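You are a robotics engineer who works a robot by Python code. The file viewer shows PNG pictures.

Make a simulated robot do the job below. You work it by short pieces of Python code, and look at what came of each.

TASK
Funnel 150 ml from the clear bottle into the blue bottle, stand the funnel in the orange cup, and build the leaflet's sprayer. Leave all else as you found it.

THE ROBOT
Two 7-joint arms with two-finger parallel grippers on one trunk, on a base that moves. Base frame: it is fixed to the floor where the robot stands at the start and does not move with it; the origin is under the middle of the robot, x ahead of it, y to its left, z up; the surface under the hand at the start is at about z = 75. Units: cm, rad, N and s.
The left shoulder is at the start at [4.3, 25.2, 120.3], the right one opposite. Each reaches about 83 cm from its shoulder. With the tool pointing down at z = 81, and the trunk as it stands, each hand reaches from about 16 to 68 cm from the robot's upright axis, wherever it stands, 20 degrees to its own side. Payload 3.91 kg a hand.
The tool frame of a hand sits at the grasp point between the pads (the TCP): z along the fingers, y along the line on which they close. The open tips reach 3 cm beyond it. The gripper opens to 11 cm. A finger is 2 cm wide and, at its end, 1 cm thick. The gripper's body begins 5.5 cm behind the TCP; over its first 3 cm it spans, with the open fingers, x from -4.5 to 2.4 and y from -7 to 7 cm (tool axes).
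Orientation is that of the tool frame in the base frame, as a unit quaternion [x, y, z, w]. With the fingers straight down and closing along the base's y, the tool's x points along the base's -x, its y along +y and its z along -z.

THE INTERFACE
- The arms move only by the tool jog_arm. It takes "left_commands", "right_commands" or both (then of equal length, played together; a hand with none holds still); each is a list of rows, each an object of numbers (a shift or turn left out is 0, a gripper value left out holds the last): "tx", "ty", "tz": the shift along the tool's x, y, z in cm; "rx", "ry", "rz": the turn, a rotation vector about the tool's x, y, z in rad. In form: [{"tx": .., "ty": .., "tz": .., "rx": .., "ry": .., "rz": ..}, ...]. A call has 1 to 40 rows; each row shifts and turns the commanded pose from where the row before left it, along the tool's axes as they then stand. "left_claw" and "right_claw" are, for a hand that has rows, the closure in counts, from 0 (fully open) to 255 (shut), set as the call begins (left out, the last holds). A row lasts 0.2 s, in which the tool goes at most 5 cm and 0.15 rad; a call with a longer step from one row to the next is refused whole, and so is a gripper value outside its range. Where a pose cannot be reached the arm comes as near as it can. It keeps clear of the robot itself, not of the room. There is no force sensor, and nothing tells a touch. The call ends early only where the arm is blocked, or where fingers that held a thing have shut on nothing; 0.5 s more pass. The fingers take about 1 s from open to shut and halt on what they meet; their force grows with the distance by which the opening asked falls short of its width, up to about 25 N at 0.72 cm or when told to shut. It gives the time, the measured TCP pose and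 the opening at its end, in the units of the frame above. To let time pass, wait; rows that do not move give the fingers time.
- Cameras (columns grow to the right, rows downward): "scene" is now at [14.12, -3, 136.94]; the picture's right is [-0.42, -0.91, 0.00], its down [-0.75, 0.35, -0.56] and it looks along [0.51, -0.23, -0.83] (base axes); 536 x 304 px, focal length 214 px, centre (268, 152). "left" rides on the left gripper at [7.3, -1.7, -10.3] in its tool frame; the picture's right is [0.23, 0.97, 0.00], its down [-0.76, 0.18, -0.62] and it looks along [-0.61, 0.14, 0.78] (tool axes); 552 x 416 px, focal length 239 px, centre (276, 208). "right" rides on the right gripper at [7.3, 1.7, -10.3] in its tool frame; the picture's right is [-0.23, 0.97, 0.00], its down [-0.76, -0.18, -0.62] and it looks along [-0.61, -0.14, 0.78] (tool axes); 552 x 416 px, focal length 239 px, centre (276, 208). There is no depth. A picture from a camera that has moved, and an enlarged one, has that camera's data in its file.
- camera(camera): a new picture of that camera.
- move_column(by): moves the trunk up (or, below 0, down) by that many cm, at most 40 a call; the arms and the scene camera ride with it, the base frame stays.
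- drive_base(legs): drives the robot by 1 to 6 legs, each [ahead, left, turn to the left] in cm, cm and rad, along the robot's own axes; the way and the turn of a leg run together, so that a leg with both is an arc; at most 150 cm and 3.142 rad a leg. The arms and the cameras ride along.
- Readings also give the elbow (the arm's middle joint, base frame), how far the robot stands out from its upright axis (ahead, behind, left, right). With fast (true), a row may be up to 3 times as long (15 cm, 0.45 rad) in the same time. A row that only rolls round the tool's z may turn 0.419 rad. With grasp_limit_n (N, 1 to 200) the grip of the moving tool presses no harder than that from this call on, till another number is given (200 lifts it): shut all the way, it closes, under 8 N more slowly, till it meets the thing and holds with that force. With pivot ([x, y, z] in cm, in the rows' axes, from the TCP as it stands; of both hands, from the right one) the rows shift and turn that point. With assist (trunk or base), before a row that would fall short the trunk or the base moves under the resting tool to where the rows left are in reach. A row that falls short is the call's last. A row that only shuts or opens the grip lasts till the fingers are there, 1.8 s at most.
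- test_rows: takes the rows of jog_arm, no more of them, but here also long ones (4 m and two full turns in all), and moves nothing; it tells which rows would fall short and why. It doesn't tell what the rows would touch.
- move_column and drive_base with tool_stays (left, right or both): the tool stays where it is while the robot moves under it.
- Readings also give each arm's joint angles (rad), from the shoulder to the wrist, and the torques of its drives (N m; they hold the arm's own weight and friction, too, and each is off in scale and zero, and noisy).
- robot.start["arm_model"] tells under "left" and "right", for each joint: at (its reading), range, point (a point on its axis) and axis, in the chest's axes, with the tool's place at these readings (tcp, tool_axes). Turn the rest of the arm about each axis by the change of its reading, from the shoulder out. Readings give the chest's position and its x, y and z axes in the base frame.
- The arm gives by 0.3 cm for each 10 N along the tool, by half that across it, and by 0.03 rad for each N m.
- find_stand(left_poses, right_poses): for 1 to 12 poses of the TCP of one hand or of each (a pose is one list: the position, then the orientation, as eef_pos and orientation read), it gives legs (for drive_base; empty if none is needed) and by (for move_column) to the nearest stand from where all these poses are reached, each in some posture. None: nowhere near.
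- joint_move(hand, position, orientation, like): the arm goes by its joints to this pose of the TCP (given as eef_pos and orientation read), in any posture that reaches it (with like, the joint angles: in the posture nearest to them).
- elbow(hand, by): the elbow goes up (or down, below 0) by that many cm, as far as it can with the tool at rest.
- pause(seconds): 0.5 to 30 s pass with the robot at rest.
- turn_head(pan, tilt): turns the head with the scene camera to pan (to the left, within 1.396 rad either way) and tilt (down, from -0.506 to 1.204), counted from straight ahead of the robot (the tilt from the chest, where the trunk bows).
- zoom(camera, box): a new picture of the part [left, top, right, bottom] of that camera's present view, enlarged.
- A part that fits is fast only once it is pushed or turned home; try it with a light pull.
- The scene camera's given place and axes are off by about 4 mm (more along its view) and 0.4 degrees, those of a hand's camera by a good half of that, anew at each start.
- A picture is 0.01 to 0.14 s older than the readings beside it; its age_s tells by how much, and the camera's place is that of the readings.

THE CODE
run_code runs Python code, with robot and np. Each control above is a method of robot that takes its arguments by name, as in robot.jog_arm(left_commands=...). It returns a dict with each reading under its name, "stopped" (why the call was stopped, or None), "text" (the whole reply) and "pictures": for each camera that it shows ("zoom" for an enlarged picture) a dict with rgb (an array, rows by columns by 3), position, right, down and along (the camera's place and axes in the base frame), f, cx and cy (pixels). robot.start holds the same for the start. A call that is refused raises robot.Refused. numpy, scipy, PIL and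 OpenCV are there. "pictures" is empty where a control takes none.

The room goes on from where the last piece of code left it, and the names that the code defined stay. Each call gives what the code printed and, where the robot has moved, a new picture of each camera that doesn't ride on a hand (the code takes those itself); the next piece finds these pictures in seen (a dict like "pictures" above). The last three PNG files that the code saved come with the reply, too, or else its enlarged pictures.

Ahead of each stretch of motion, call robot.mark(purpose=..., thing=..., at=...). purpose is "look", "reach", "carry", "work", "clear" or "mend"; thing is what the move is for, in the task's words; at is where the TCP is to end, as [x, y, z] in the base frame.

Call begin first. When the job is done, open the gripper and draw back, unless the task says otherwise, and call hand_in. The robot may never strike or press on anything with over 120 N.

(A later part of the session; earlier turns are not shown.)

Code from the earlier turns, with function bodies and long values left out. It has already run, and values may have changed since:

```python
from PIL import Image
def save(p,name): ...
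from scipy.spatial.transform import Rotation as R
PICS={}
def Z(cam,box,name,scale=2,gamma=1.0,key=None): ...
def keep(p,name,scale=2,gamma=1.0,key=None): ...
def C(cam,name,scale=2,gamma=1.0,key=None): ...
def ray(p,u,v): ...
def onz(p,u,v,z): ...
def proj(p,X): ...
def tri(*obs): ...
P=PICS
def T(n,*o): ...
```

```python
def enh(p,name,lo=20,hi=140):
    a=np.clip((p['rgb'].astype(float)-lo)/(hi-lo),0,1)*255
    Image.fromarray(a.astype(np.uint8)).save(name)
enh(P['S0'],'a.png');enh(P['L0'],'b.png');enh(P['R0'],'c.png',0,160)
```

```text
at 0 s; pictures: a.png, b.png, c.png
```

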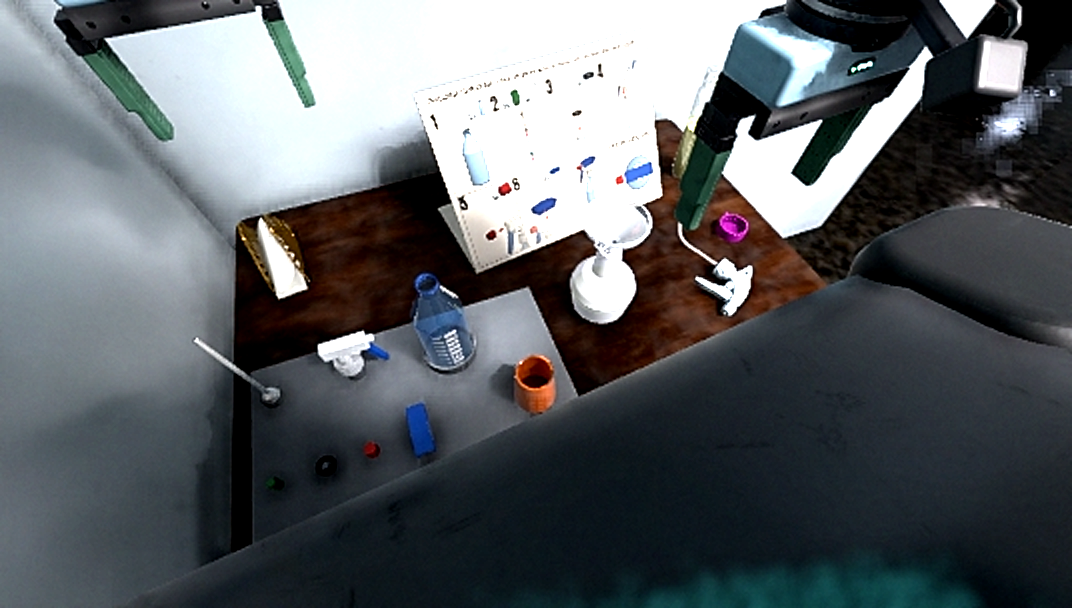

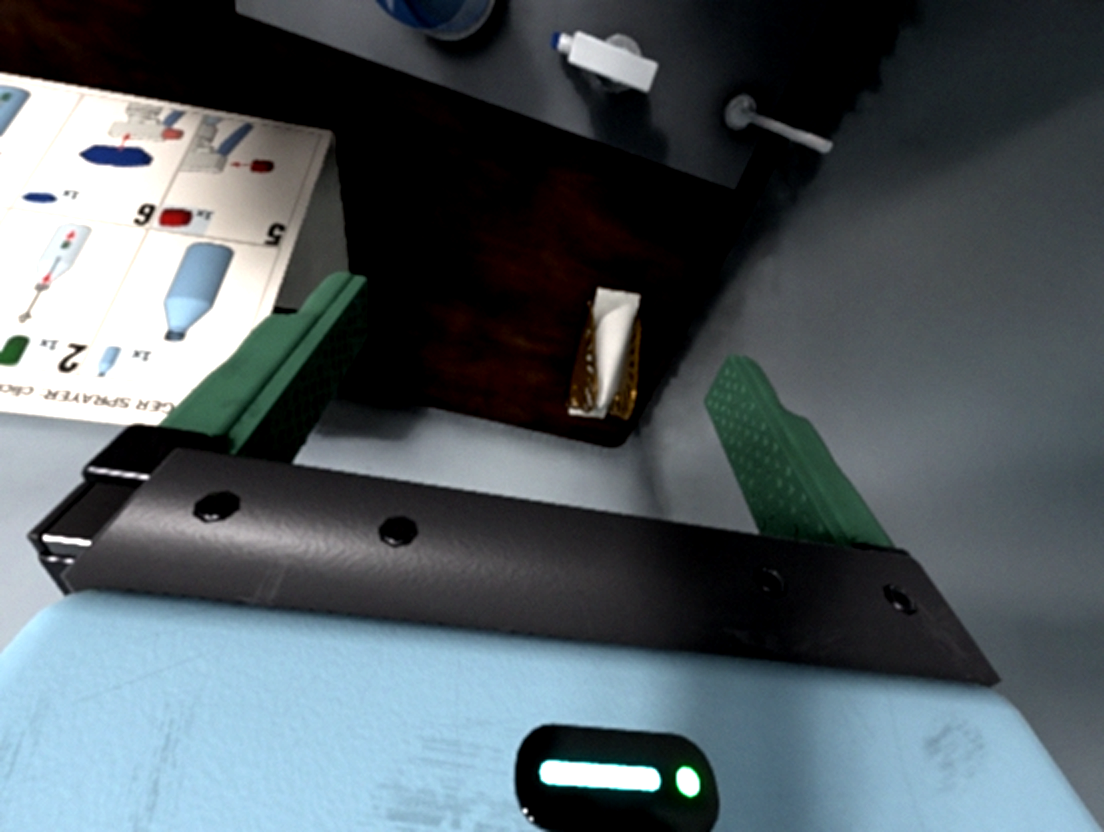

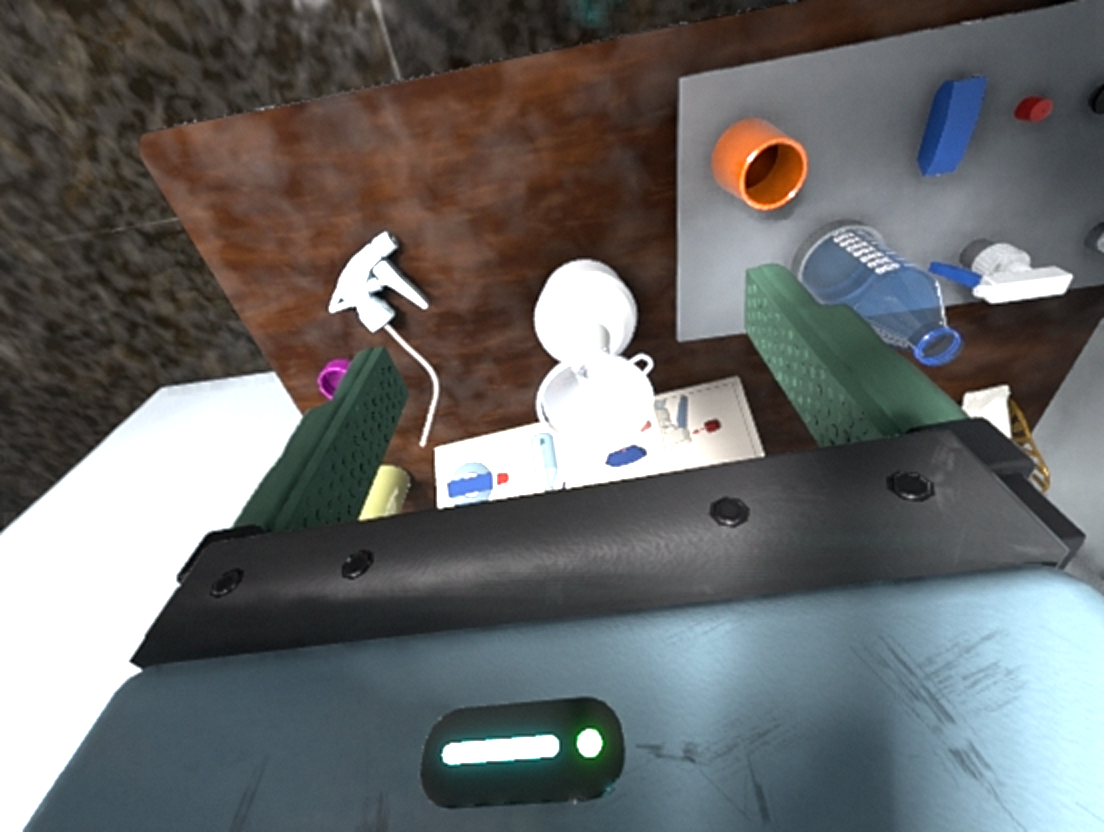

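```python
a=onz(P['R0'],162,388,0);b=onz(P['R0'],275,372,0);print(a,b,onz(P['S0'],820,229,0))
for k,u,v in [('S0',140,150),('S0',215,228),('L0',643,445),('L0',665,515)]:
    o,d=ray(P[k],u,v)
    for x in (95,97): print(k,o+d*(x-o[0])/d[0])
AM=robot.start['arm_model']
def fk(h,q,chest_p,chest_ax):
    m=AM[h]; Rr=np.eye(3); t=np.zeros(3); pts=[];axs=[]
    for i in range(7):
        p=np.array(m['point'][i]);a=np.array(m['axis'][i]);a=a/np.linalg.norm(a)
        pts.append(Rr@p+t);axs.append(Rr@a)
        Ri=R.from_rotvec(a*(q[i]-m['at'][i])).as_matrix()
        t=Rr@(p-Ri@p)+t; Rr=Rr@Ri
    Cm=np.array(chest_ax).T; cp=np.array(chest_p)
    tcp=Cm@(Rr@np.array(m['tcp'])+t)+cp
    Rt=Cm@Rr@np.array(m['tool_axes']).T
    return tcp,Rt,np.array(pts)@Cm.T+cp,np.array(axs)@Cm.T
S=robot.start
for h in('left','right'):
    print(fk(h,S[h+'_joint angles'],S['chest position'],S['chest axes'])[:3])
```

```text
[  81.681 -170.534    0.   ] [  84.435 -131.636    0.   ] [  81.908 -171.317    0.   ]
S0 [95.    30.527 93.437]
S0 [97.    31.356 92.361]
S0 [95.    29.788 75.199]
S0 [97.    30.599 73.672]
L0 [95.    29.256 72.794]
L0 [97.    30.369 70.351]
L0 [95.   30.16 86.22]
L0 [97.    31.314 84.381]
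(array([ 58.024,   6.017, 116.857]), array([[-1.   ,  0.001,  0.   ],
       [ 0.001,  1.   , -0.001],
       [-0.   , -0.001, -1.   ]]), array([[  4.281,  18.15 , 120.367],
       [  4.281,  25.15 , 120.367],
       [ 13.305,  26.418, 124.448],
       [ 35.053,  26.522, 133.314],
       [ 43.692,  21.241, 135.07 ],
       [ 58.013,   6.052, 135.858],
       [ 58.021,   6.044, 130.355]]))
(array([ 31.049, -30.088, 115.576]), array([[-1.   ,  0.   ,  0.001],
       [ 0.   ,  1.   ,  0.001],
       [-0.001,  0.001, -1.   ]]), array([[  4.281, -18.25 , 120.367],
       [  4.281, -25.25 , 120.367],
       [  4.95 , -33.247, 126.307],
       [  9.36 , -51.191, 140.809],
       [ 17.732, -45.281, 139.994],
       [ 31.025, -30.103, 134.58 ],
       [ 31.034, -30.099, 129.077]]))
at 0 s; pictures: none, as the robot has not moved
```

```python
for u,v in [(300,2),(450,2),(600,2),(780,2),(600,35)]: print(u,v,onz(P['R0'],u,v,0),onz(P['R0'],u,v,25))
Z('right',[200,0,420,60],'a.png',gamma=0.6)
r=robot.test_rows(left_commands=[{'tx':19,'ty':10,'tz':20}]); print({k:v for k,v in r.items() if k!='pictures'})
def ori(head,tilt,roll=0):
    # head: heading of fingers (deg), tilt: degrees below horizontal; roll 0 => camera (tool +x) on top
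    h,t=np.radians(head),np.radians(tilt)
    z=np.array([np.cos(h)*np.cos(t),np.sin(h)*np.cos(t),-np.sin(t)])
    x=np.array([np.cos(h)*np.sin(t),np.sin(h)*np.sin(t),np.cos(t)])
    return R.from_matrix(np.stack([x,np.cross(z,x),z],1))*R.from_rotvec([0,0,np.radians(roll)])
def pose(p,o): return [float(v) for v in p]+[float(v) for v in o.as_quat()]
print(ori(180,90).as_quat())
r=robot.find_stand(left_poses=[pose([52,22,98],ori(180,90)),pose([39,23,80],ori(180,90)),pose([47,-30,96],ori(-45,30))],right_poses=[pose([69.5,-64,86],ori(-15,0)),pose([48.5,-4,102],ori(180,90))])
print(r['text'])
```

```text
300 2 [  7.343 -76.115   0.   ] [ 10.601 -66.619  25.   ]
450 2 [ 14.111 -47.056   0.   ] [ 16.024 -43.338  25.   ]
600 2 [ 20.877 -18.007   0.   ] [ 21.444 -20.066  25.   ]
780 2 [28.992 16.836  0.   ] [27.946  7.849 25.   ]
600 35 [ 25.949 -18.859   0.   ] [ 25.508 -20.748  25.   ]
{'stopped': None, 'text': 'every row is in reach', 'every row is in reach': ''}
[ 0.  1.  0. -0.]
legs: [[7.5, -7.5, 0.0]]
by: -10.0
at 0 s; pictures: scene, a.png
```

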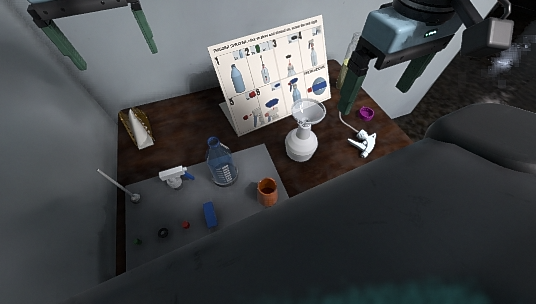

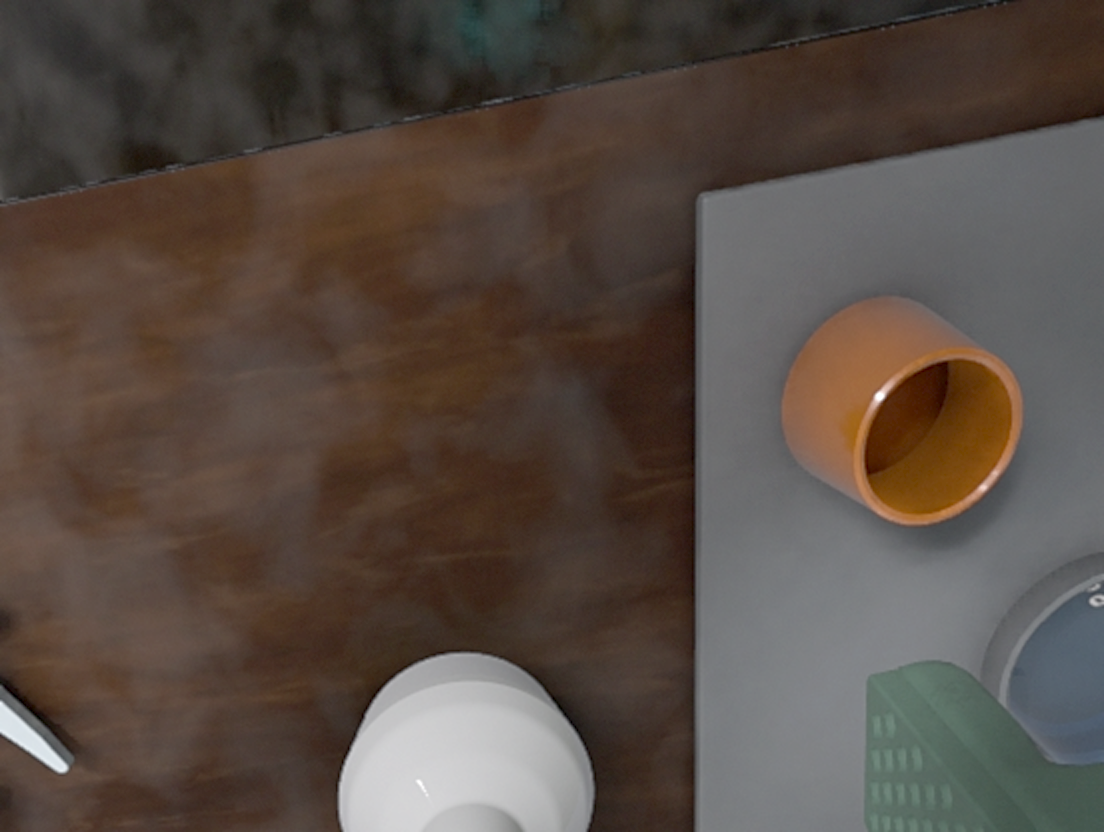

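```python
from scipy.spatial.transform import Slerp
from scipy.optimize import least_squares
ST=dict(robot.start); CMD={}
def upd(r):
    for k,v in r.items():
        if k not in('pictures','text'): ST[k]=v
    return r
def meas(h): return np.array(ST[h+'_eef_pos'],float),R.from_quat(ST[h+'_orientation'])
def sync(*hs):
    for h in hs or ('left','right'): CMD[h]=meas(h)
sync()
def path(start,wps,v=4.0,w=0.13,sm=2.0):
    # wps: (pos,ori[,v[,w]]); returns one pose per row, corners blended over sm rows
    ps=[np.array(start[0],float)];os=[start[1]];ts=[0.]
    for wp in wps:
        p=ps[-1] if wp[0] is None else np.array(wp[0],float); o=os[-1] if wp[1] is None else wp[1]
        vv=wp[2] if len(wp)>2 else v; ww=wp[3] if len(wp)>3 else w
        ts.append(ts[-1]+max(np.linalg.norm(p-ps[-1])/vv,(os[-1].inv()*o).magnitude()/ww,1e-3));ps.append(p);os.append(o)
    ts=np.array(ts);ps=np.array(ps);sl=Slerp(ts,R.concatenate(os));Tt=ts[-1]+sm;n=max(1,int(np.ceil(Tt-1e-6)));out=[]
    for i in range(1,n+1):
        tt=np.clip(np.linspace(Tt*i/n-sm,Tt*i/n,21),0,ts[-1])
        out.append((np.array([np.interp(tt,ts,ps[:,k]).mean() for k in range(3)]),sl(tt).mean()))
    out[-1]=(ps[-1],os[-1]);return out
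def rows(start,poses):
    p,o=start;out=[]
    for p2,o2 in poses:
        t=o.inv().apply(p2-p);rv=(o.inv()*o2).as_rotvec()
        out.append({k:round(float(x),5) for k,x in zip(('tx','ty','tz','rx','ry','rz'),[*t,*rv])});p,o=p2,o2
    return out
def show(*hs):
    for h in hs or('left','right'):
        p,o=meas(h)
        print(h,p,'err',p-CMD[h][0],'rot',(o*CMD[h][1].inv()).as_rotvec(),'grip',ST[h+'_grip_width'],'elbow',ST[h+'_elbow']);print('  q',ST[h+'_joint angles'],'tau',ST[h+'_joint torques'])
def claw(wd): return int(round(np.clip(255*(1-wd/11.),0,255)))
def play(L=None,Rr=None,lw=None,rw=None,test=False,quiet=False,**kw):
    pl={h:list(x) for h,x in(('left',L),('right',Rr)) if x}
    n=max(len(x) for x in pl.values())
    for h in pl: pl[h]+= [pl[h][-1]]*(n-len(pl[h]))
    if test:
        st=int(np.ceil(n/40))
        print('test',n,robot.test_rows(**{h+'_commands':rows(CMD[h],pl[h][::-1][::st][::-1]) for h in pl})['text']);return
    if lw is not None: kw['left_claw']=claw(lw)
    if rw is not None: kw['right_claw']=claw(rw)
    for i in range(0,n,40):
        r=upd(robot.jog_arm(**{h+'_commands':rows(CMD[h],pl[h][i:i+40]) for h in pl},**kw))
        for h in pl: CMD[h]=pl[h][i:i+40][-1]
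        if r['stopped']: print('STOPPED',r['text']);break
    if not quiet: print('t',ST['time_s'],'rows',n);show(*pl)
    return r
def PL(*w,**k): return path(CMD['left'],w,**k)
def PR(*w,**k): return path(CMD['right'],w,**k)
def chest(base=None):
    if base is None: return ST['chest position'],ST['chest axes']
    Rz=R.from_euler('z',base[2]); return Rz.apply(S['chest position'])+[base[0],base[1],base[3] if len(base)>3 else 0],Rz.apply(S['chest axes'])
def ik(h,q,p,o,ch,it=60):
    q=np.array(q,float);rg=np.array(AM[h]['range'])
    for _ in range(it):
        t,Rt,pts,ax=fk(h,q,*ch)
        e=np.r_[(p-t)/30,(o*R.from_matrix(Rt).inv()).as_rotvec()]
        if np.linalg.norm(e)<1e-4:break
        J=np.vstack([np.cross(ax,t-pts).T/30,ax.T])
        Wt=np.diag(np.clip(np.minimum(q-rg[:,0],rg[:,1]-q)/0.4,0.02,1))
        dq=Wt@J.T@np.linalg.solve(J@Wt@J.T+1e-4*np.eye(6),e)
        q=np.clip(q+dq/max(1,np.abs(dq).max()/0.2),rg[:,0],rg[:,1])
    return q,np.linalg.norm(e),pts[3]
def sim(h,wps,base=None,q=None,names=None):
    ch=chest(base);q=ST[h+'_joint angles'] if q is None else q
    for i,wp in enumerate(wps):
        t,Rt,_,_=fk(h,q,*ch);me=0;my=-99
        for p,o in path((t,R.from_matrix(Rt)),[wp],sm=0):
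            q,e,el=ik(h,q,p,o,ch);me=max(me,e);my=max(my,el[1])
        print(np.array(wp[0]),'q',q.round(2),'err %.3f'%me,'elbow',el.round(0),'maxy %.0f'%my)
    return q
def circ(k,pts,z):
    p=P[k] if isinstance(k,str) else k
    X=np.array([onz(p,u,v,z)[:2] for u,v in pts])
    s=least_squares(lambda c:np.linalg.norm(X-c[:2],axis=1)-c[2],[*X.mean(0),1]);return s.x,round(float(np.abs(s.fun).max()),3)
print('funnel',circ('R3',[(314,615),(753,605),(535,786),(535,437),(380,737),(690,730)],95.3),circ('S4',[(279,145),(543,160),(400,60),(430,250),(500,92)],95.3))
print('loop',onz(P['R3'],740,445,95),onz(P['S4'],335,260,95))
print('cup',circ('R4',[(478,545),(732,470),(640,373),(572,640),(515,440),(690,580)],83.9))
print('cup in',circ('R4',[(495,540),(716,470),(637,390),(575,623)],83.9))
B=(-1.7,-24,0.25)
print('left');sim('left',[([45,-12,108],ori(-110,70)),([42,-22,100],ori(-60,25)),([47,-30,95],ori(-60,25)),([48.5,-4,105],ori(-45,25)),([48.5,-4,98],ori(-45,25)),([38,6,100],ori(-45,15)),([36.3,-13,87.5],ori(-45,25)),([39,23,95],ori(-45,90)),([39,23,80],ori(-90,90)),([52,22,98],ori(-90,90)),([46,20,86],ori(20,0)),([52,22,83],ori(20,0))],B)
print('right');sim('right',[([45,-55,110],ori(-90,80)),([55,-60,95],ori(-15,10)),([69.5,-64,86],ori(-15,0)),([52,-50,108],ori(0,0)),([53,-14,100],ori(30,0)),([54,-14,98],ori(30,0,-80))],B)
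print('right');sim('right',[([45,-55,110],ori(90,80)),([55,-60,95],ori(-15,10)),([69.5,-64,86],ori(-15,0)),([52,-50,108],ori(0,0)),([53,-14,100],ori(30,0)),([54,-14,98],ori(30,0,-80))],B);
```

```text
funnel (array([ 47.009, -30.248,   4.601]), 0.076) (array([ 47.552, -30.471,   4.696]), 0.015)
loop [ 43.769 -25.549  95.   ] [ 44.383 -25.657  95.   ]
cup (array([ 36.265, -13.166,   2.581]), 0.029)
cup in (array([ 36.239, -13.152,   2.237]), 0.001)
left
[ 45 -12 108] q [ 2.26  0.26 -1.93  1.46 -0.86  1.22 -1.17] err 0.000 elbow [ 25.  15. 131.] maxy 15
[ 42 -22 100] q [ 2.29  0.16 -2.41  1.99 -0.81 -0.47 -0.46] err 0.000 elbow [ 26.  12. 131.] maxy 19
[ 47 -30  95] q [ 2.1  -0.08 -2.37  1.62 -0.81 -0.41 -0.4 ] err 0.000 elbow [ 29.   5. 125.] maxy 10
[ 48.5  -4.  105. ] q [ 2.34  0.63 -2.39  1.94 -1.07 -0.19 -0.28] err 0.000 elbow [ 17.  25. 130.] maxy 25
[48.5 -4.  98. ] q [ 2.17  0.59 -2.4   1.86 -1.13 -0.29 -0.32] err 0.000 elbow [ 20.  25. 126.] maxy 25
[ 38   6 100] q [ 2.21  1.12 -2.48  2.1  -1.91 -0.35  0.1 ] err 0.000 elbow [  5.  34. 123.] maxy 34
[ 36.3 -13.   87.5] q [ 1.85  0.46 -2.43  2.09 -0.69 -0.74 -0.99] err 0.000 elbow [ 23.  22. 117.] maxy 33
[39 23 95] q [ 1.93  0.98 -1.8   1.63  1.57 -1.37 -3.  ] err 0.525 elbow [ 10.  32. 120.] maxy 32
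[39 23 80] q [ 1.8   0.82 -2.1   1.44  1.57 -0.96 -3.  ] err 1.323 elbow [ 14.  29. 116.] maxy 32
[52 22 98] q [ 1.86  0.58 -1.6   0.99  1.57 -1.5  -3.  ] err 1.544 elbow [ 21.  24. 119.] maxy 29
[46 20 86] q [ 1.03  0.85 -1.46  1.62 -0.93 -1.08 -1.01] err 0.000 elbow [  6.  28. 102.] maxy 32
[52 22 83] q [ 1.09  0.68 -1.46  1.27 -1.   -0.94 -0.86] err 0.000 elbow [ 10.  24. 100.] maxy 26
right
[ 45 -55 110] q [-0.04  2.03  0.4   2.09  1.84 -1.5  -0.65] err 0.000 elbow [ 24. -74. 134.] maxy -72
[ 55 -60  95] q [-0.8   2.29  0.03  2.12 -0.2  -1.55 -0.4 ] err 0.000 elbow [ 35. -66. 127.] maxy -66
[ 69.5 -64.   86. ] q [-1.15  2.57  0.09  1.27 -0.05 -1.32 -0.03] err 0.364 elbow [ 40. -58. 120.] maxy -58
[ 52 -50 108] q [-0.48  2.56 -0.11  2.45 -0.26 -1.72 -0.35] err 0.000 elbow [ 35. -60. 137.] maxy -58
[ 53 -14 100] q [-1.15  2.57  0.95  1.97 -0.39 -1.45 -0.99] err 0.512 elbow [ 41. -56. 121.] maxy -56
[ 54 -14  98] q [-1.15  2.57  0.92  1.92 -0.42 -1.44 -2.34] err 0.575 elbow [ 41. -56. 121.] maxy -56
right
[ 45 -55 110] q [ 0.24  2.27 -0.12  2.03  2.32 -1.02  2.05] err 0.000 elbow [ 20. -71. 141.] maxy -71
[ 55 -60  95] q [-0.82  2.13  0.15  2.12  2.86  1.51  2.58] err 0.000 elbow [ 33. -70. 125.] maxy -66
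[ 69.5 -64.   86. ] q [-1.15  2.44  0.31  1.29  2.86  1.32  2.94] err 0.448 elbow [ 39. -61. 120.] maxy -61
[ 52 -50 108] q [-0.47  2.4  -0.04  2.45  2.82  1.67  2.63] err 0.000 elbow [ 33. -64. 135.] maxy -63
[ 53 -14 100] q [-1.15  2.57  0.95  1.97  2.75  1.45  2.15] err 0.512 elbow [ 41. -56. 121.] maxy -56
[ 54 -14  98] q [-1.15  2.57  0.92  1.92  2.72  1.44  0.8 ] err 0.575 elbow [ 41. -56. 121.] maxy -56
at 0 s; pictures: none, as the robot has not moved
```

```python
import time
SIZE={'scene':(536,304),'left':(552,416),'right':(552,416)}
VIEWS=[]
def snap(cam,n=3,tag=''):
    W,H=SIZE[cam];tl=[]
    for i in range(n):
        for j in range(n):
            if cam!='scene' and j*H/n>270: continue
            tl.append(Z(cam,[i*W/n,j*H/n,(i+1)*W/n,(j+1)*H/n],None,scale=1))
    VIEWS.append(dict(cam=cam,tiles=tl,st=dict(ST),tag=tag,full=C(cam,None,scale=1)));return len(VIEWS)-1
t=time.time()
for c in SIZE: snap(c,4,'start')
print(time.time()-t)
th=0.2;M=np.array([[np.sin(th),-(1-np.cos(th))],[1-np.cos(th),np.sin(th)]])/th
a,l=np.linalg.solve(M,[-1.7,-25]);print(a,l)
robot.mark(purpose='reach',thing='funnel and clear bottle',at=[54,-7.5,117])
r=upd(robot.drive_base(legs=[[float(a),float(l),th]]));print(r['text']);sync()
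C('left','a.png',key='L3',gamma=0.8);C('right','b.png',key='R6',gamma=0.8);
```

```text
22.598515033721924
-4.194329551954071 -24.746611058148094
time_s: 3.2
left_eef_pos: [53.75, -6.76, 116.75]
left_orientation: [-0.104, 0.995, 0.001, 0.0]
left_grip_width: 11.01
left_joint angles: [2.328, 0.127, -1.871, 0.997, -1.089, 1.607, -2.328]
left_joint torques: [21.36, 3.48, 4.23, -2.87, 0.05, -0.13, -0.19]
left_elbow: [27.0, 8.57, 133.57]
right_eef_pos: [34.98, -47.78, 115.59]
right_orientation: [-0.105, 0.995, 0.0, 0.0]
right_grip_width: 11.01
right_joint angles: [0.22, 2.213, 0.408, 2.337, 2.21, -1.307, 0.852]
right_joint torques: [7.36, 7.92, 5.4, -3.94, 0.01, 0.02, 0.04]
right_elbow: [18.16, -72.86, 140.69]
trunk travel left (down, up): [-46.0, 5.5]
robot x, y, heading: [-1.54, -25.0, 0.21]
stands out: [63.2, 28.0, 34.3, 59.1]
chest position: [0.65, -24.36, 121.02]
chest axes: [[0.9247, 0.196, -0.3263], [-0.2073, 0.9783, 0.0003], [0.3193, 0.0673, 0.9453]]
head pan, tilt: [-0.431, 0.977]
at 3 s; pictures: scene, a.png, b.png
```

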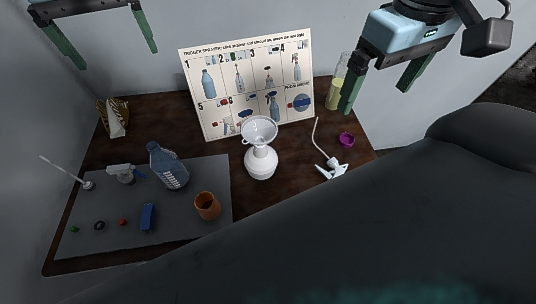

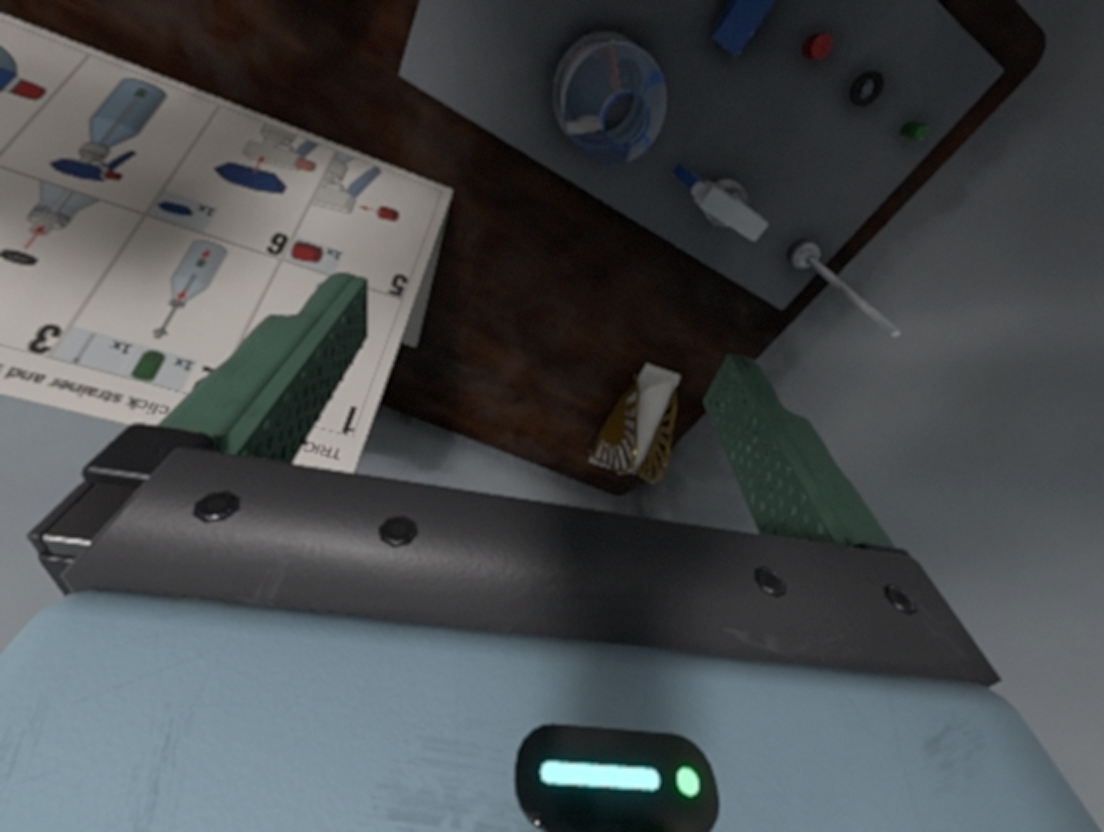

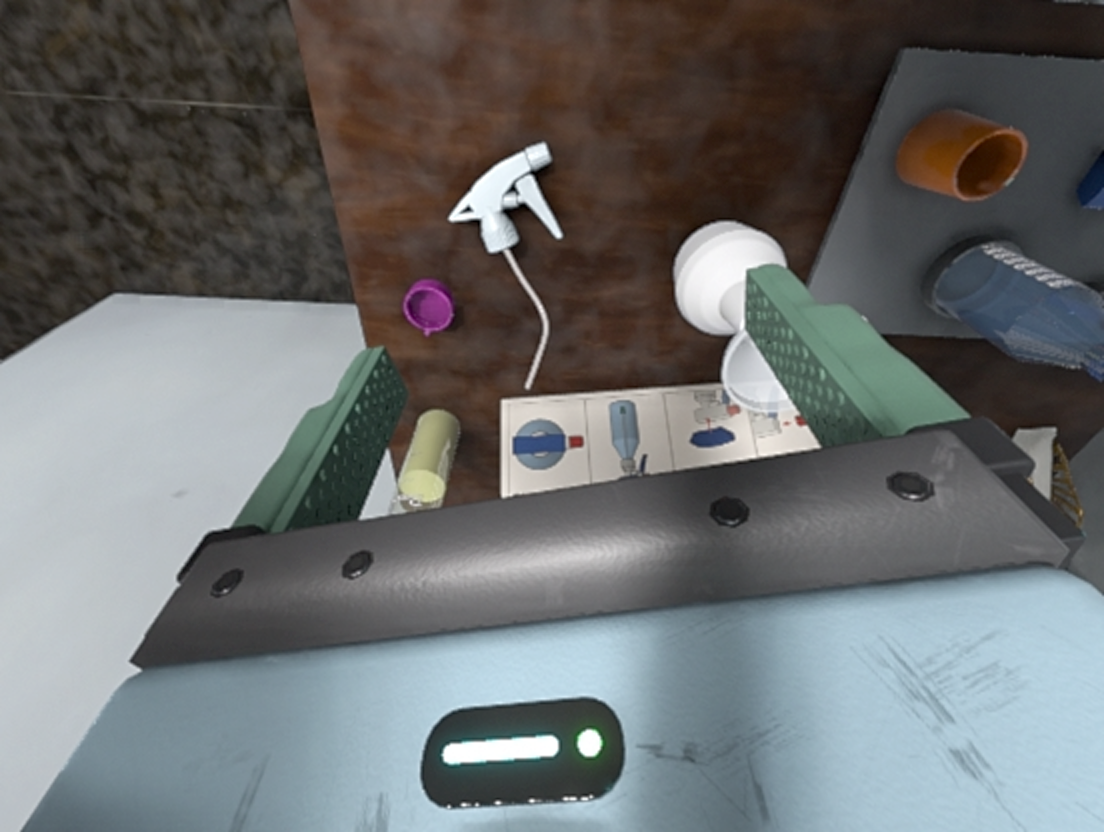

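```python
for c in SIZE: snap(c,4,'base')
Z('left',[265,5,345,90],'a.png',gamma=0.6,key='L4')
Z('left',[350,0,475,85],'b.png',gamma=0.5,key='L5')
Z('left',[330,70,460,175],'c.png',gamma=0.6,key='L6');
```

```text
at 3 s; pictures: a.png, b.png, c.png
```

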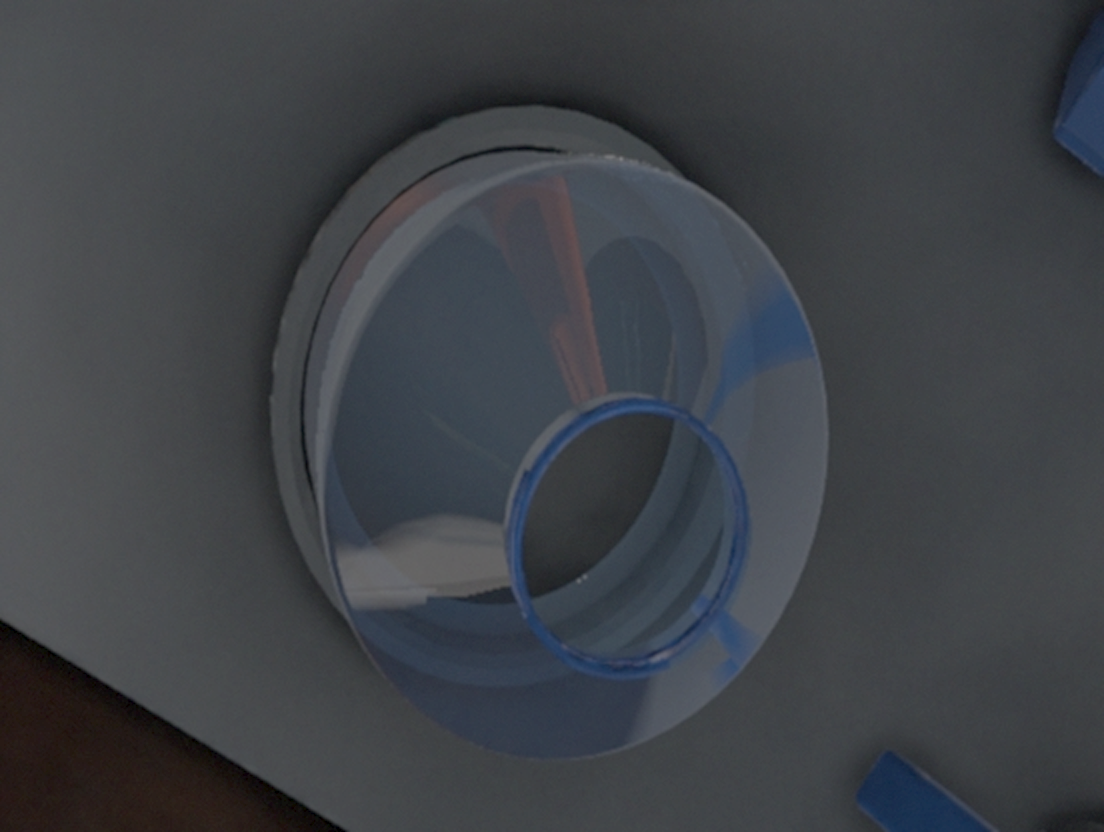

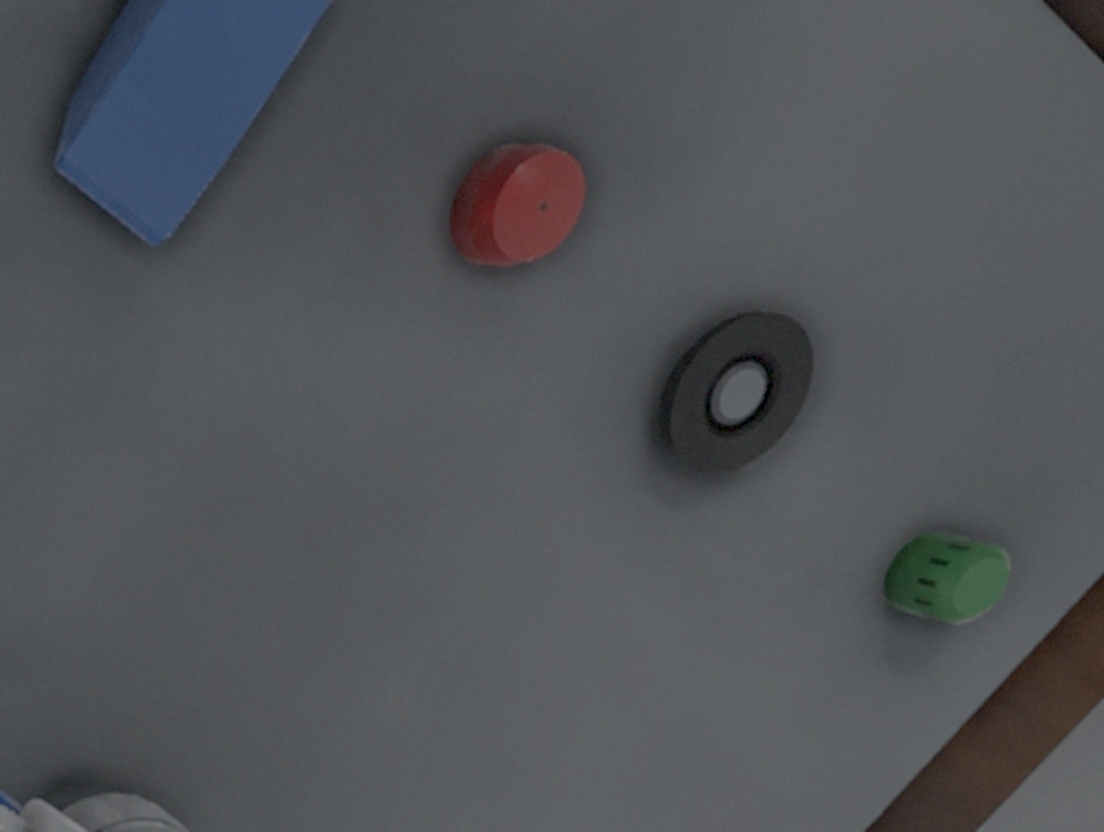

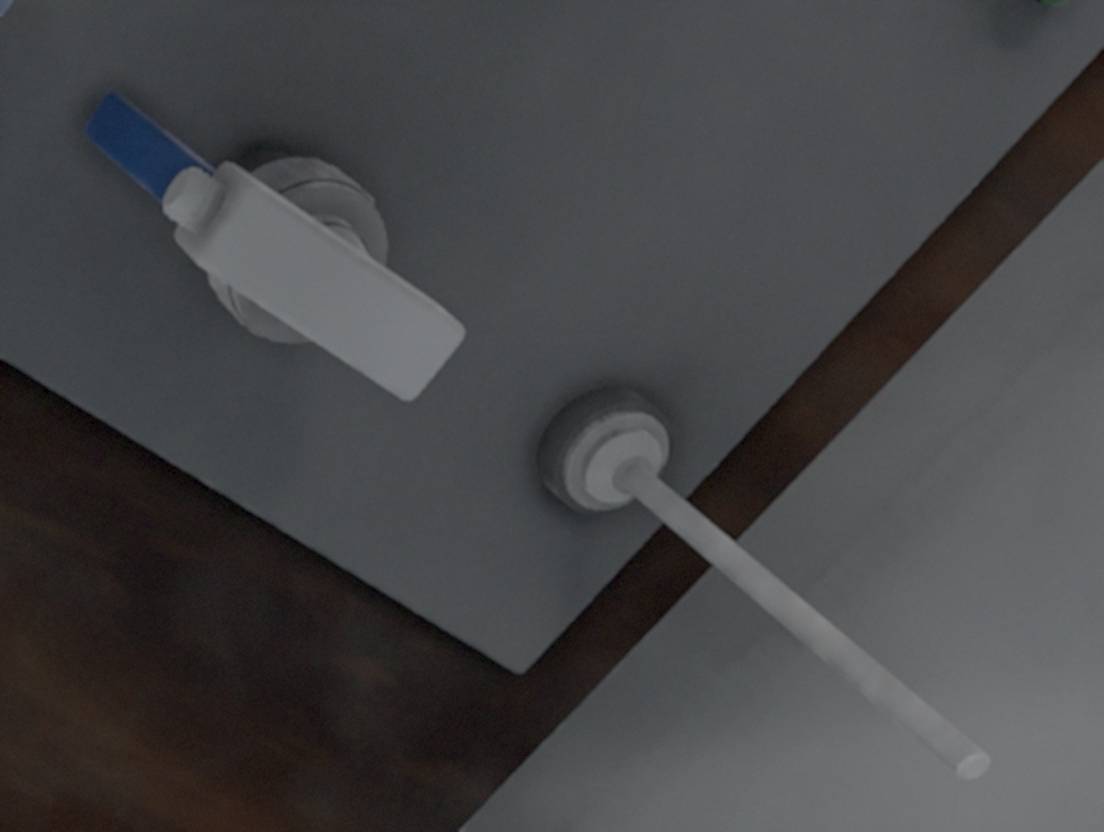

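```python
Z('scene',[300,45,380,115],'a.png',gamma=0.9,key='S6')
Z('scene',[35,140,145,200],'b.png',gamma=0.6,key='S7')
Z('scene',[130,135,240,225],'c.png',gamma=0.6,key='S8');
```

```text
at 3 s; pictures: a.png, b.png, c.png
```

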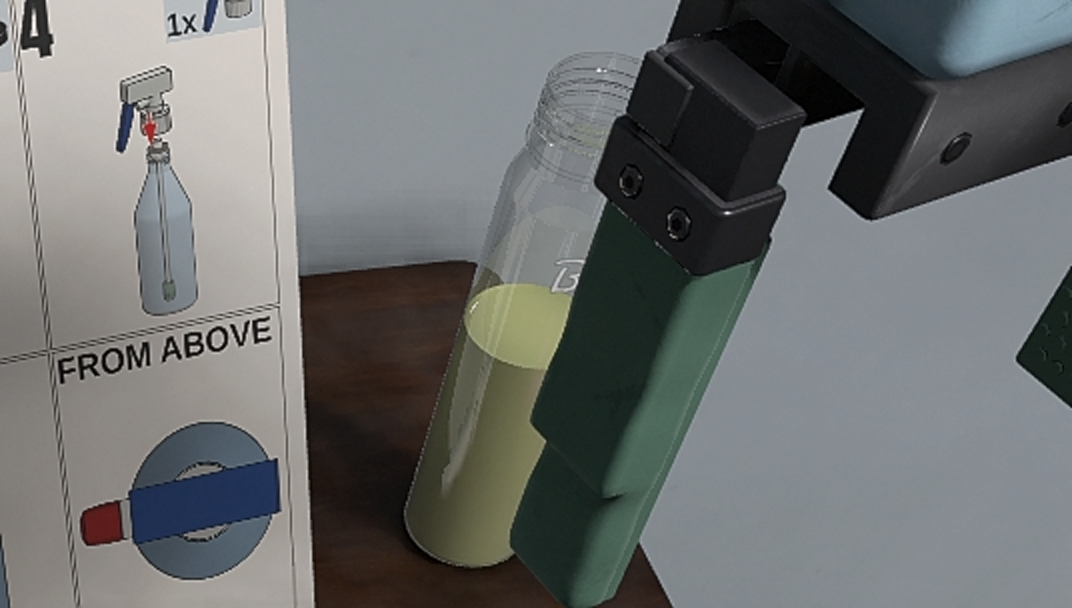

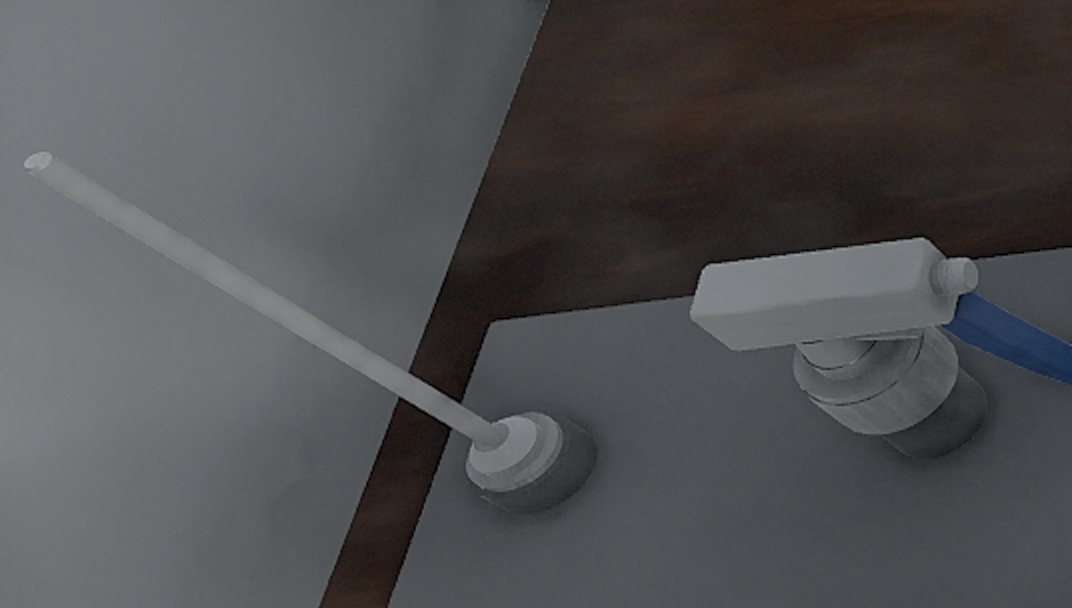

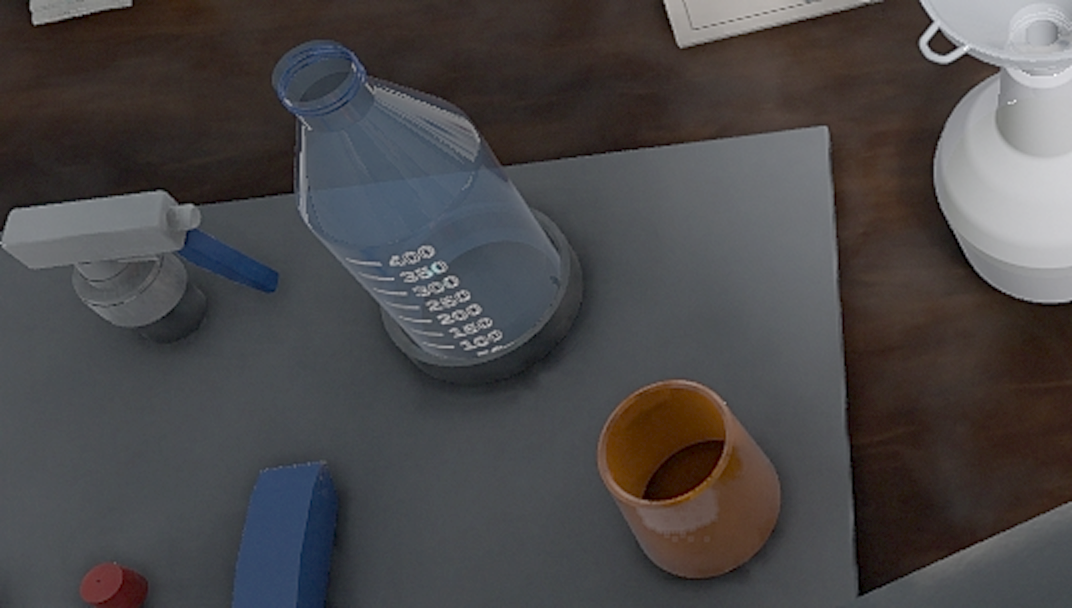

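```python
Z('scene',[50,195,165,262],'a.png',gamma=0.5,key='S9')
Z('scene',[220,108,300,165],'b.png',gamma=0.9,key='S10')
Z('right',[175,185,265,262],'c.png',gamma=1,key='R7');
```

```text
at 3 s; pictures: a.png, b.png, c.png
```

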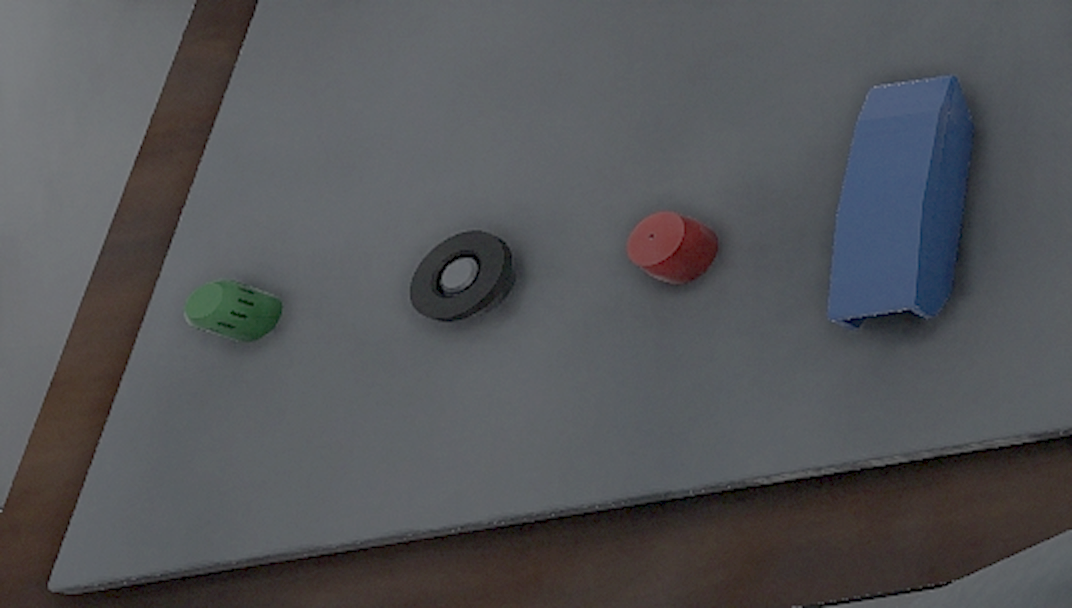

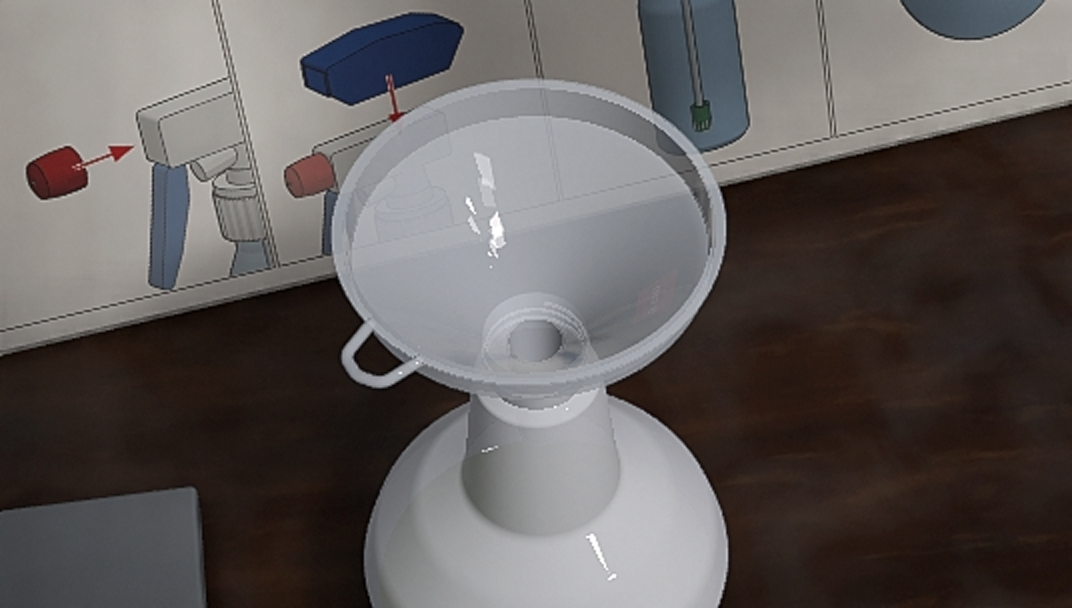

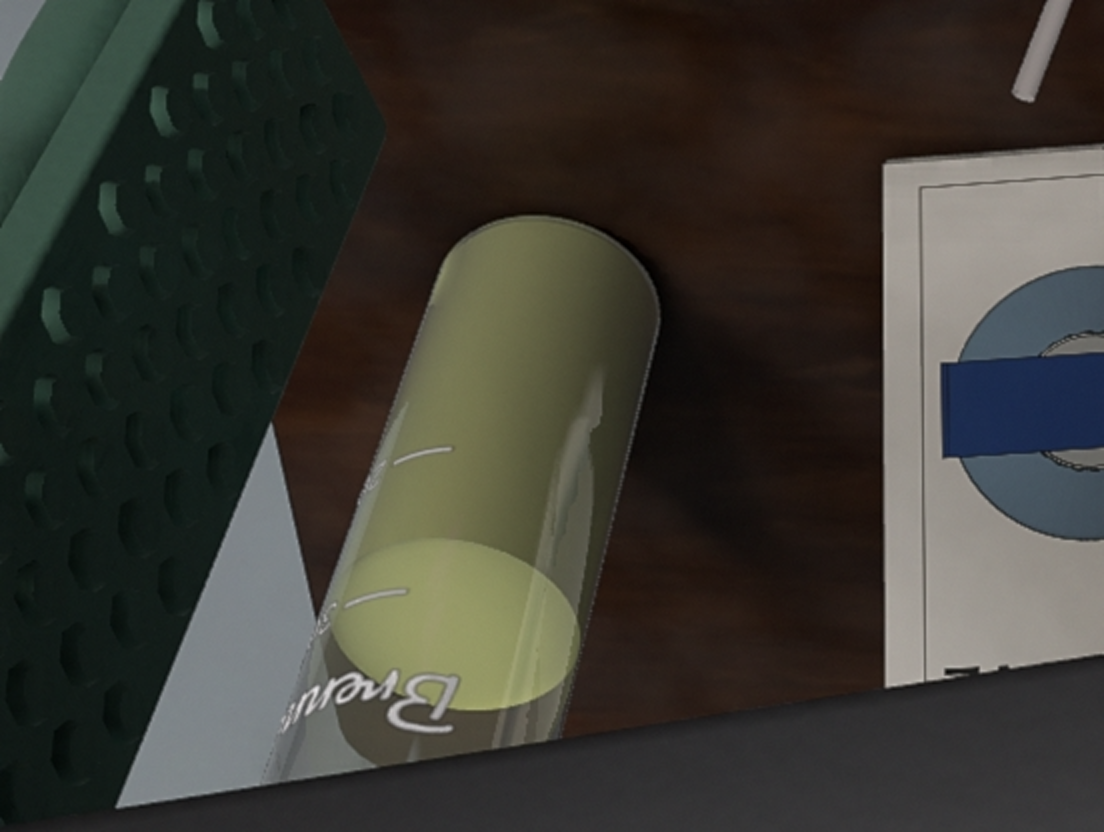

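```python
CAMOF=lambda k:{'S':'scene','L':'left','R':'right'}[k[0]]
OBS={'tube top':[('S1',81,175),('L1',994,476),('L6',973,766),('S7',37,161)],
'mat fl':[('S1',323,313),('L1',700,616),('L6',522,672),('S7',490,323)],
'mat fr':[('S3',699,126),('R3',851,383),('S8',827,127),('S10',195,488),('L3',399,75)],
'nozzle':[('S2',579,278),('R1',910,354),('L5',544,206),('S9',651,236),('S8',100,581)],
'peg':[('S2',370,362),('L5',741,393),('S9',458,273)],
'strainer':[('S2',110,446),('L5',980,585),('S9',205,300)],
'sh fr':[('S2',841,59),('R1',529,564),('L5',57,160),('S9',952,76)],
'sh fl':[('S2',757,87),('R1',628,545),('L5',163,240),('S9',873,88)],
'sh nr':[('S2',891,288),('R1',625,260),('S9',914,306)],
'sh nl':[('S2',807,318),('R1',730,245),('S9',829,320)],
'leaf bl':[('S3',526,76),('R3',1076,519),('S8',682,45),('L2',55,558),('L3',452,189)],
'leaf br':[('S4',580,58),('R5',711,446),('R7',885,163)],
'frame br':[('S4',564,53),('R5',731,457),('R7',920,187)],
'wtube':[('R5',664,436),('R7',1023,98)],
'mat nr':[('R4',246,145),('R6',903,49)],
'mat nl':[('S9',50,587),('L3',1003,70)],
'head bf':[('S1',615,195),('R2',972,393),('L1',415,299),('L6',410,401),('S7',706,266)],
'head bn':[('S1',620,238),('R2',1000,335),('L1',447,208),('L6',466,331),('S7',691,316)],
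'pic sh a':[('R5',749,562),('R7',941,364),('S6',279,513)],
'pic sh b':[('R5',753,619),('R7',943,458),('S6',277,458)]}
G0={'S0','S1','S2','S3','S4','S5','L0','L1','L2','R0','R1','R2','R3','R4','R5'}
CAL={c:np.zeros(6) for c in SIZE}
def corr(p,d,b=None):
    q=dict(p);Rm=np.stack([p['right'],p['down'],p['along']],1);U,_,Vt=np.linalg.svd(Rm);Rm=U@Vt
    pos=p['position']+Rm@d[:3];Rm=Rm@R.from_rotvec(d[3:]).as_matrix()
    if b is not None:
        Rz=R.from_euler('z',b[2]).as_matrix();pos=Rz@pos+[b[0],b[1],0];Rm=Rz@Rm
    q['position']=pos;q['right'],q['down'],q['along']=Rm.T;return q
vid=lambda k:(k[0],)+tuple(PICS[k]['position'].round(2))
def BA():
    global PTS,VD,BODO
    names=list(OBS);vs=sorted({vid(k) for n in names for k,_,_ in OBS[n]});cs=list(SIZE);ks={k for n in names for k,_,_ in OBS[n]}
    X0=np.array([tri(*[(PICS[k],u,v) for k,u,v in OBS[n]])[0] for n in names])
    def un(x): return x[:18].reshape(3,6),x[18:21],x[21:21+6*len(vs)].reshape(-1,6),x[21+6*len(vs):].reshape(-1,3)
    def f(x):
        c,b,vd,X=un(x);res=[]
        Q={k:corr(PICS[k],c[cs.index(CAMOF(k))]+vd[vs.index(vid(k))],b if k in G0 else None) for k in ks}
        for n,Xi in zip(names,X):
            for k,u,v in OBS[n]: res+=list((proj(Q[k],Xi)-[u+.5,v+.5])/(1.5 if n in('nozzle','peg','tube top') or n[:2] in('pi','fr') else 2.5))
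        res+=list((c/(np.array([.3,.3,.45,.006,.006,.006])*np.array([[1],[.55],[.55]]))).ravel())+list(b/[.1,.1,.002])+list((vd/[.06,.06,.06,.0012,.0012,.0012]).ravel())
        mz=np.array([X[i,2] for i,n in enumerate(names) if n.startswith('mat')]);res+=list((mz-mz.mean())/0.05)
        return np.array(res)
    s=least_squares(f,np.r_[np.zeros(21+6*len(vs)),X0.ravel()],loss='soft_l1',f_scale=2,x_scale='jac')
    c,BODO,vd,X=un(s.x);sd=un(np.sqrt(np.diag(np.linalg.inv(s.jac.T@s.jac))))
    for i,k in enumerate(cs): CAL[k]=c[i];print(k,c[i][:3],c[i][3:]*1000,'sd',sd[0][i][:3],sd[0][i][3:]*1000)
    PTS=dict(zip(names,X));VD=dict(zip(vs,vd));print('odo',BODO,'rms',np.sqrt((s.fun**2).mean()),np.abs(s.fun).max())
def Q(k): return corr(PICS[k],CAL[CAMOF(k)]+VD.get(vid(k),0),BODO if k in G0 else None)
BA()
for n in PTS: print(n,PTS[n])
def T(n,*o):
    X,e=tri(*[(Q(k),u,v) for k,u,v in o]); print(n,X,e); return X
def circ(k,pts,z):
    p=Q(k);X=np.array([onz(p,u,v,z)[:2] for u,v in pts])
    s=least_squares(lambda c:np.linalg.norm(X-c[:2],axis=1)-c[2],[*X.mean(0),1]);return s.x,round(float(np.abs(s.fun).max()),3)
def circ3(n,obs,z0):
    Qs={k:Q(k) for k in obs};k0=list(obs)[0];c=circ(k0,obs[k0],z0)[0]
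    f=lambda x:np.array([np.linalg.norm(onz(Qs[k],u,v,x[2])[:2]-x[:2])-x[3] for k in obs for u,v in obs[k]])
    s=least_squares(f,[c[0],c[1],z0,c[2]]);print(n,s.x,'maxres %.3f'%np.abs(s.fun).max());return s.x
FUN=circ3('funnel rim',{'R3':[(314,615),(753,605),(535,786),(380,737),(690,730)],'S4':[(279,145),(543,160),(400,60),(500,92)],'S10':[(333,240),(726,222),(530,79),(400,120),(660,116),(530,384)]},95)
T('funnel throat',('R3',520,505),('S10',535,341))
circ3('cup',{'R4':[(478,545),(732,470),(640,373),(572,640)],'S8':[(598,460),(675,379),(734,430),(657,511)],'S3':[(655,415),(788,414),(722,355),(722,474)]},84)
circ3('liquid',{'R7':[(333,610),(579,638),(445,539),(470,710)],'S6':[(465,318),(520,284),(530,369)]},88)
print(circ('R7',[(440,268),(480,226),(535,214),(600,233),(650,275)],75.4),circ('S6',[(405,520),(425,552),(470,568),(505,562)],75.4))
print(circ('L4',[(506,540),(750,535),(640,398),(625,679),(545,643),(715,430)],93.6))
```

```text
scene [0.007 0.004 0.218] [-2.933  1.543  1.283] sd [0.182 0.213 0.21 ] [3.175 2.627 2.571]
left [ 0.134 -0.     0.058] [-0.125  1.017  2.01 ] sd [0.151 0.142 0.183] [2.723 2.558 2.518]
right [-0.103  0.074  0.001] [-2.26  -1.822 -1.76 ] sd [0.156 0.145 0.178] [2.806 2.571 2.408]
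odo [ 0.02  -0.059 -0.001] rms 0.3304627012489761 1.1709958095929778
tube top [51.998 22.168 94.006]
mat fl [58.161 25.167 75.92 ]
mat fr [ 54.936 -20.521  75.916]
nozzle [38.207 10.641 77.878]
peg [38.643 16.577 77.193]
strainer [39.077 23.051 78.021]
sh fr [41.44   2.157 77.76 ]
sh fl [41.558  4.637 77.852]
sh nr [34.303  2.796 77.818]
sh nl [34.466  5.154 77.965]
leaf bl [ 62.028 -13.558  75.611]
leaf br [ 64.607 -55.066  76.032]
frame br [ 65.03  -54.236  76.432]
wtube [ 55.392 -50.835  86.395]
mat nr [ 29.153 -18.843  75.918]
mat nl [32.445 26.883 75.916]
head bf [52.176 12.273 84.842]
head bn [50.481 12.349 84.866]
pic sh a [ 67.308 -53.636  80.272]
pic sh b [ 68.374 -53.526  82.36 ]
funnel rim [ 47.317 -30.538  95.173   4.65 ] maxres 0.080
funnel throat [ 47.659 -30.584  90.112] [0.05, 0.05]
cup [ 36.528 -13.297  83.477   2.617] maxres 0.078
liquid [ 68.621 -63.775  87.217   2.682] maxres 0.064
(array([ 69.303, -64.09 ,   2.81 ]), 0.047) (array([ 69.323, -64.3  ,   2.787]), 0.004)
(array([48.657, -4.028,  1.471]), 0.036)
at 3 s; pictures: none, as the robot has not moved
```

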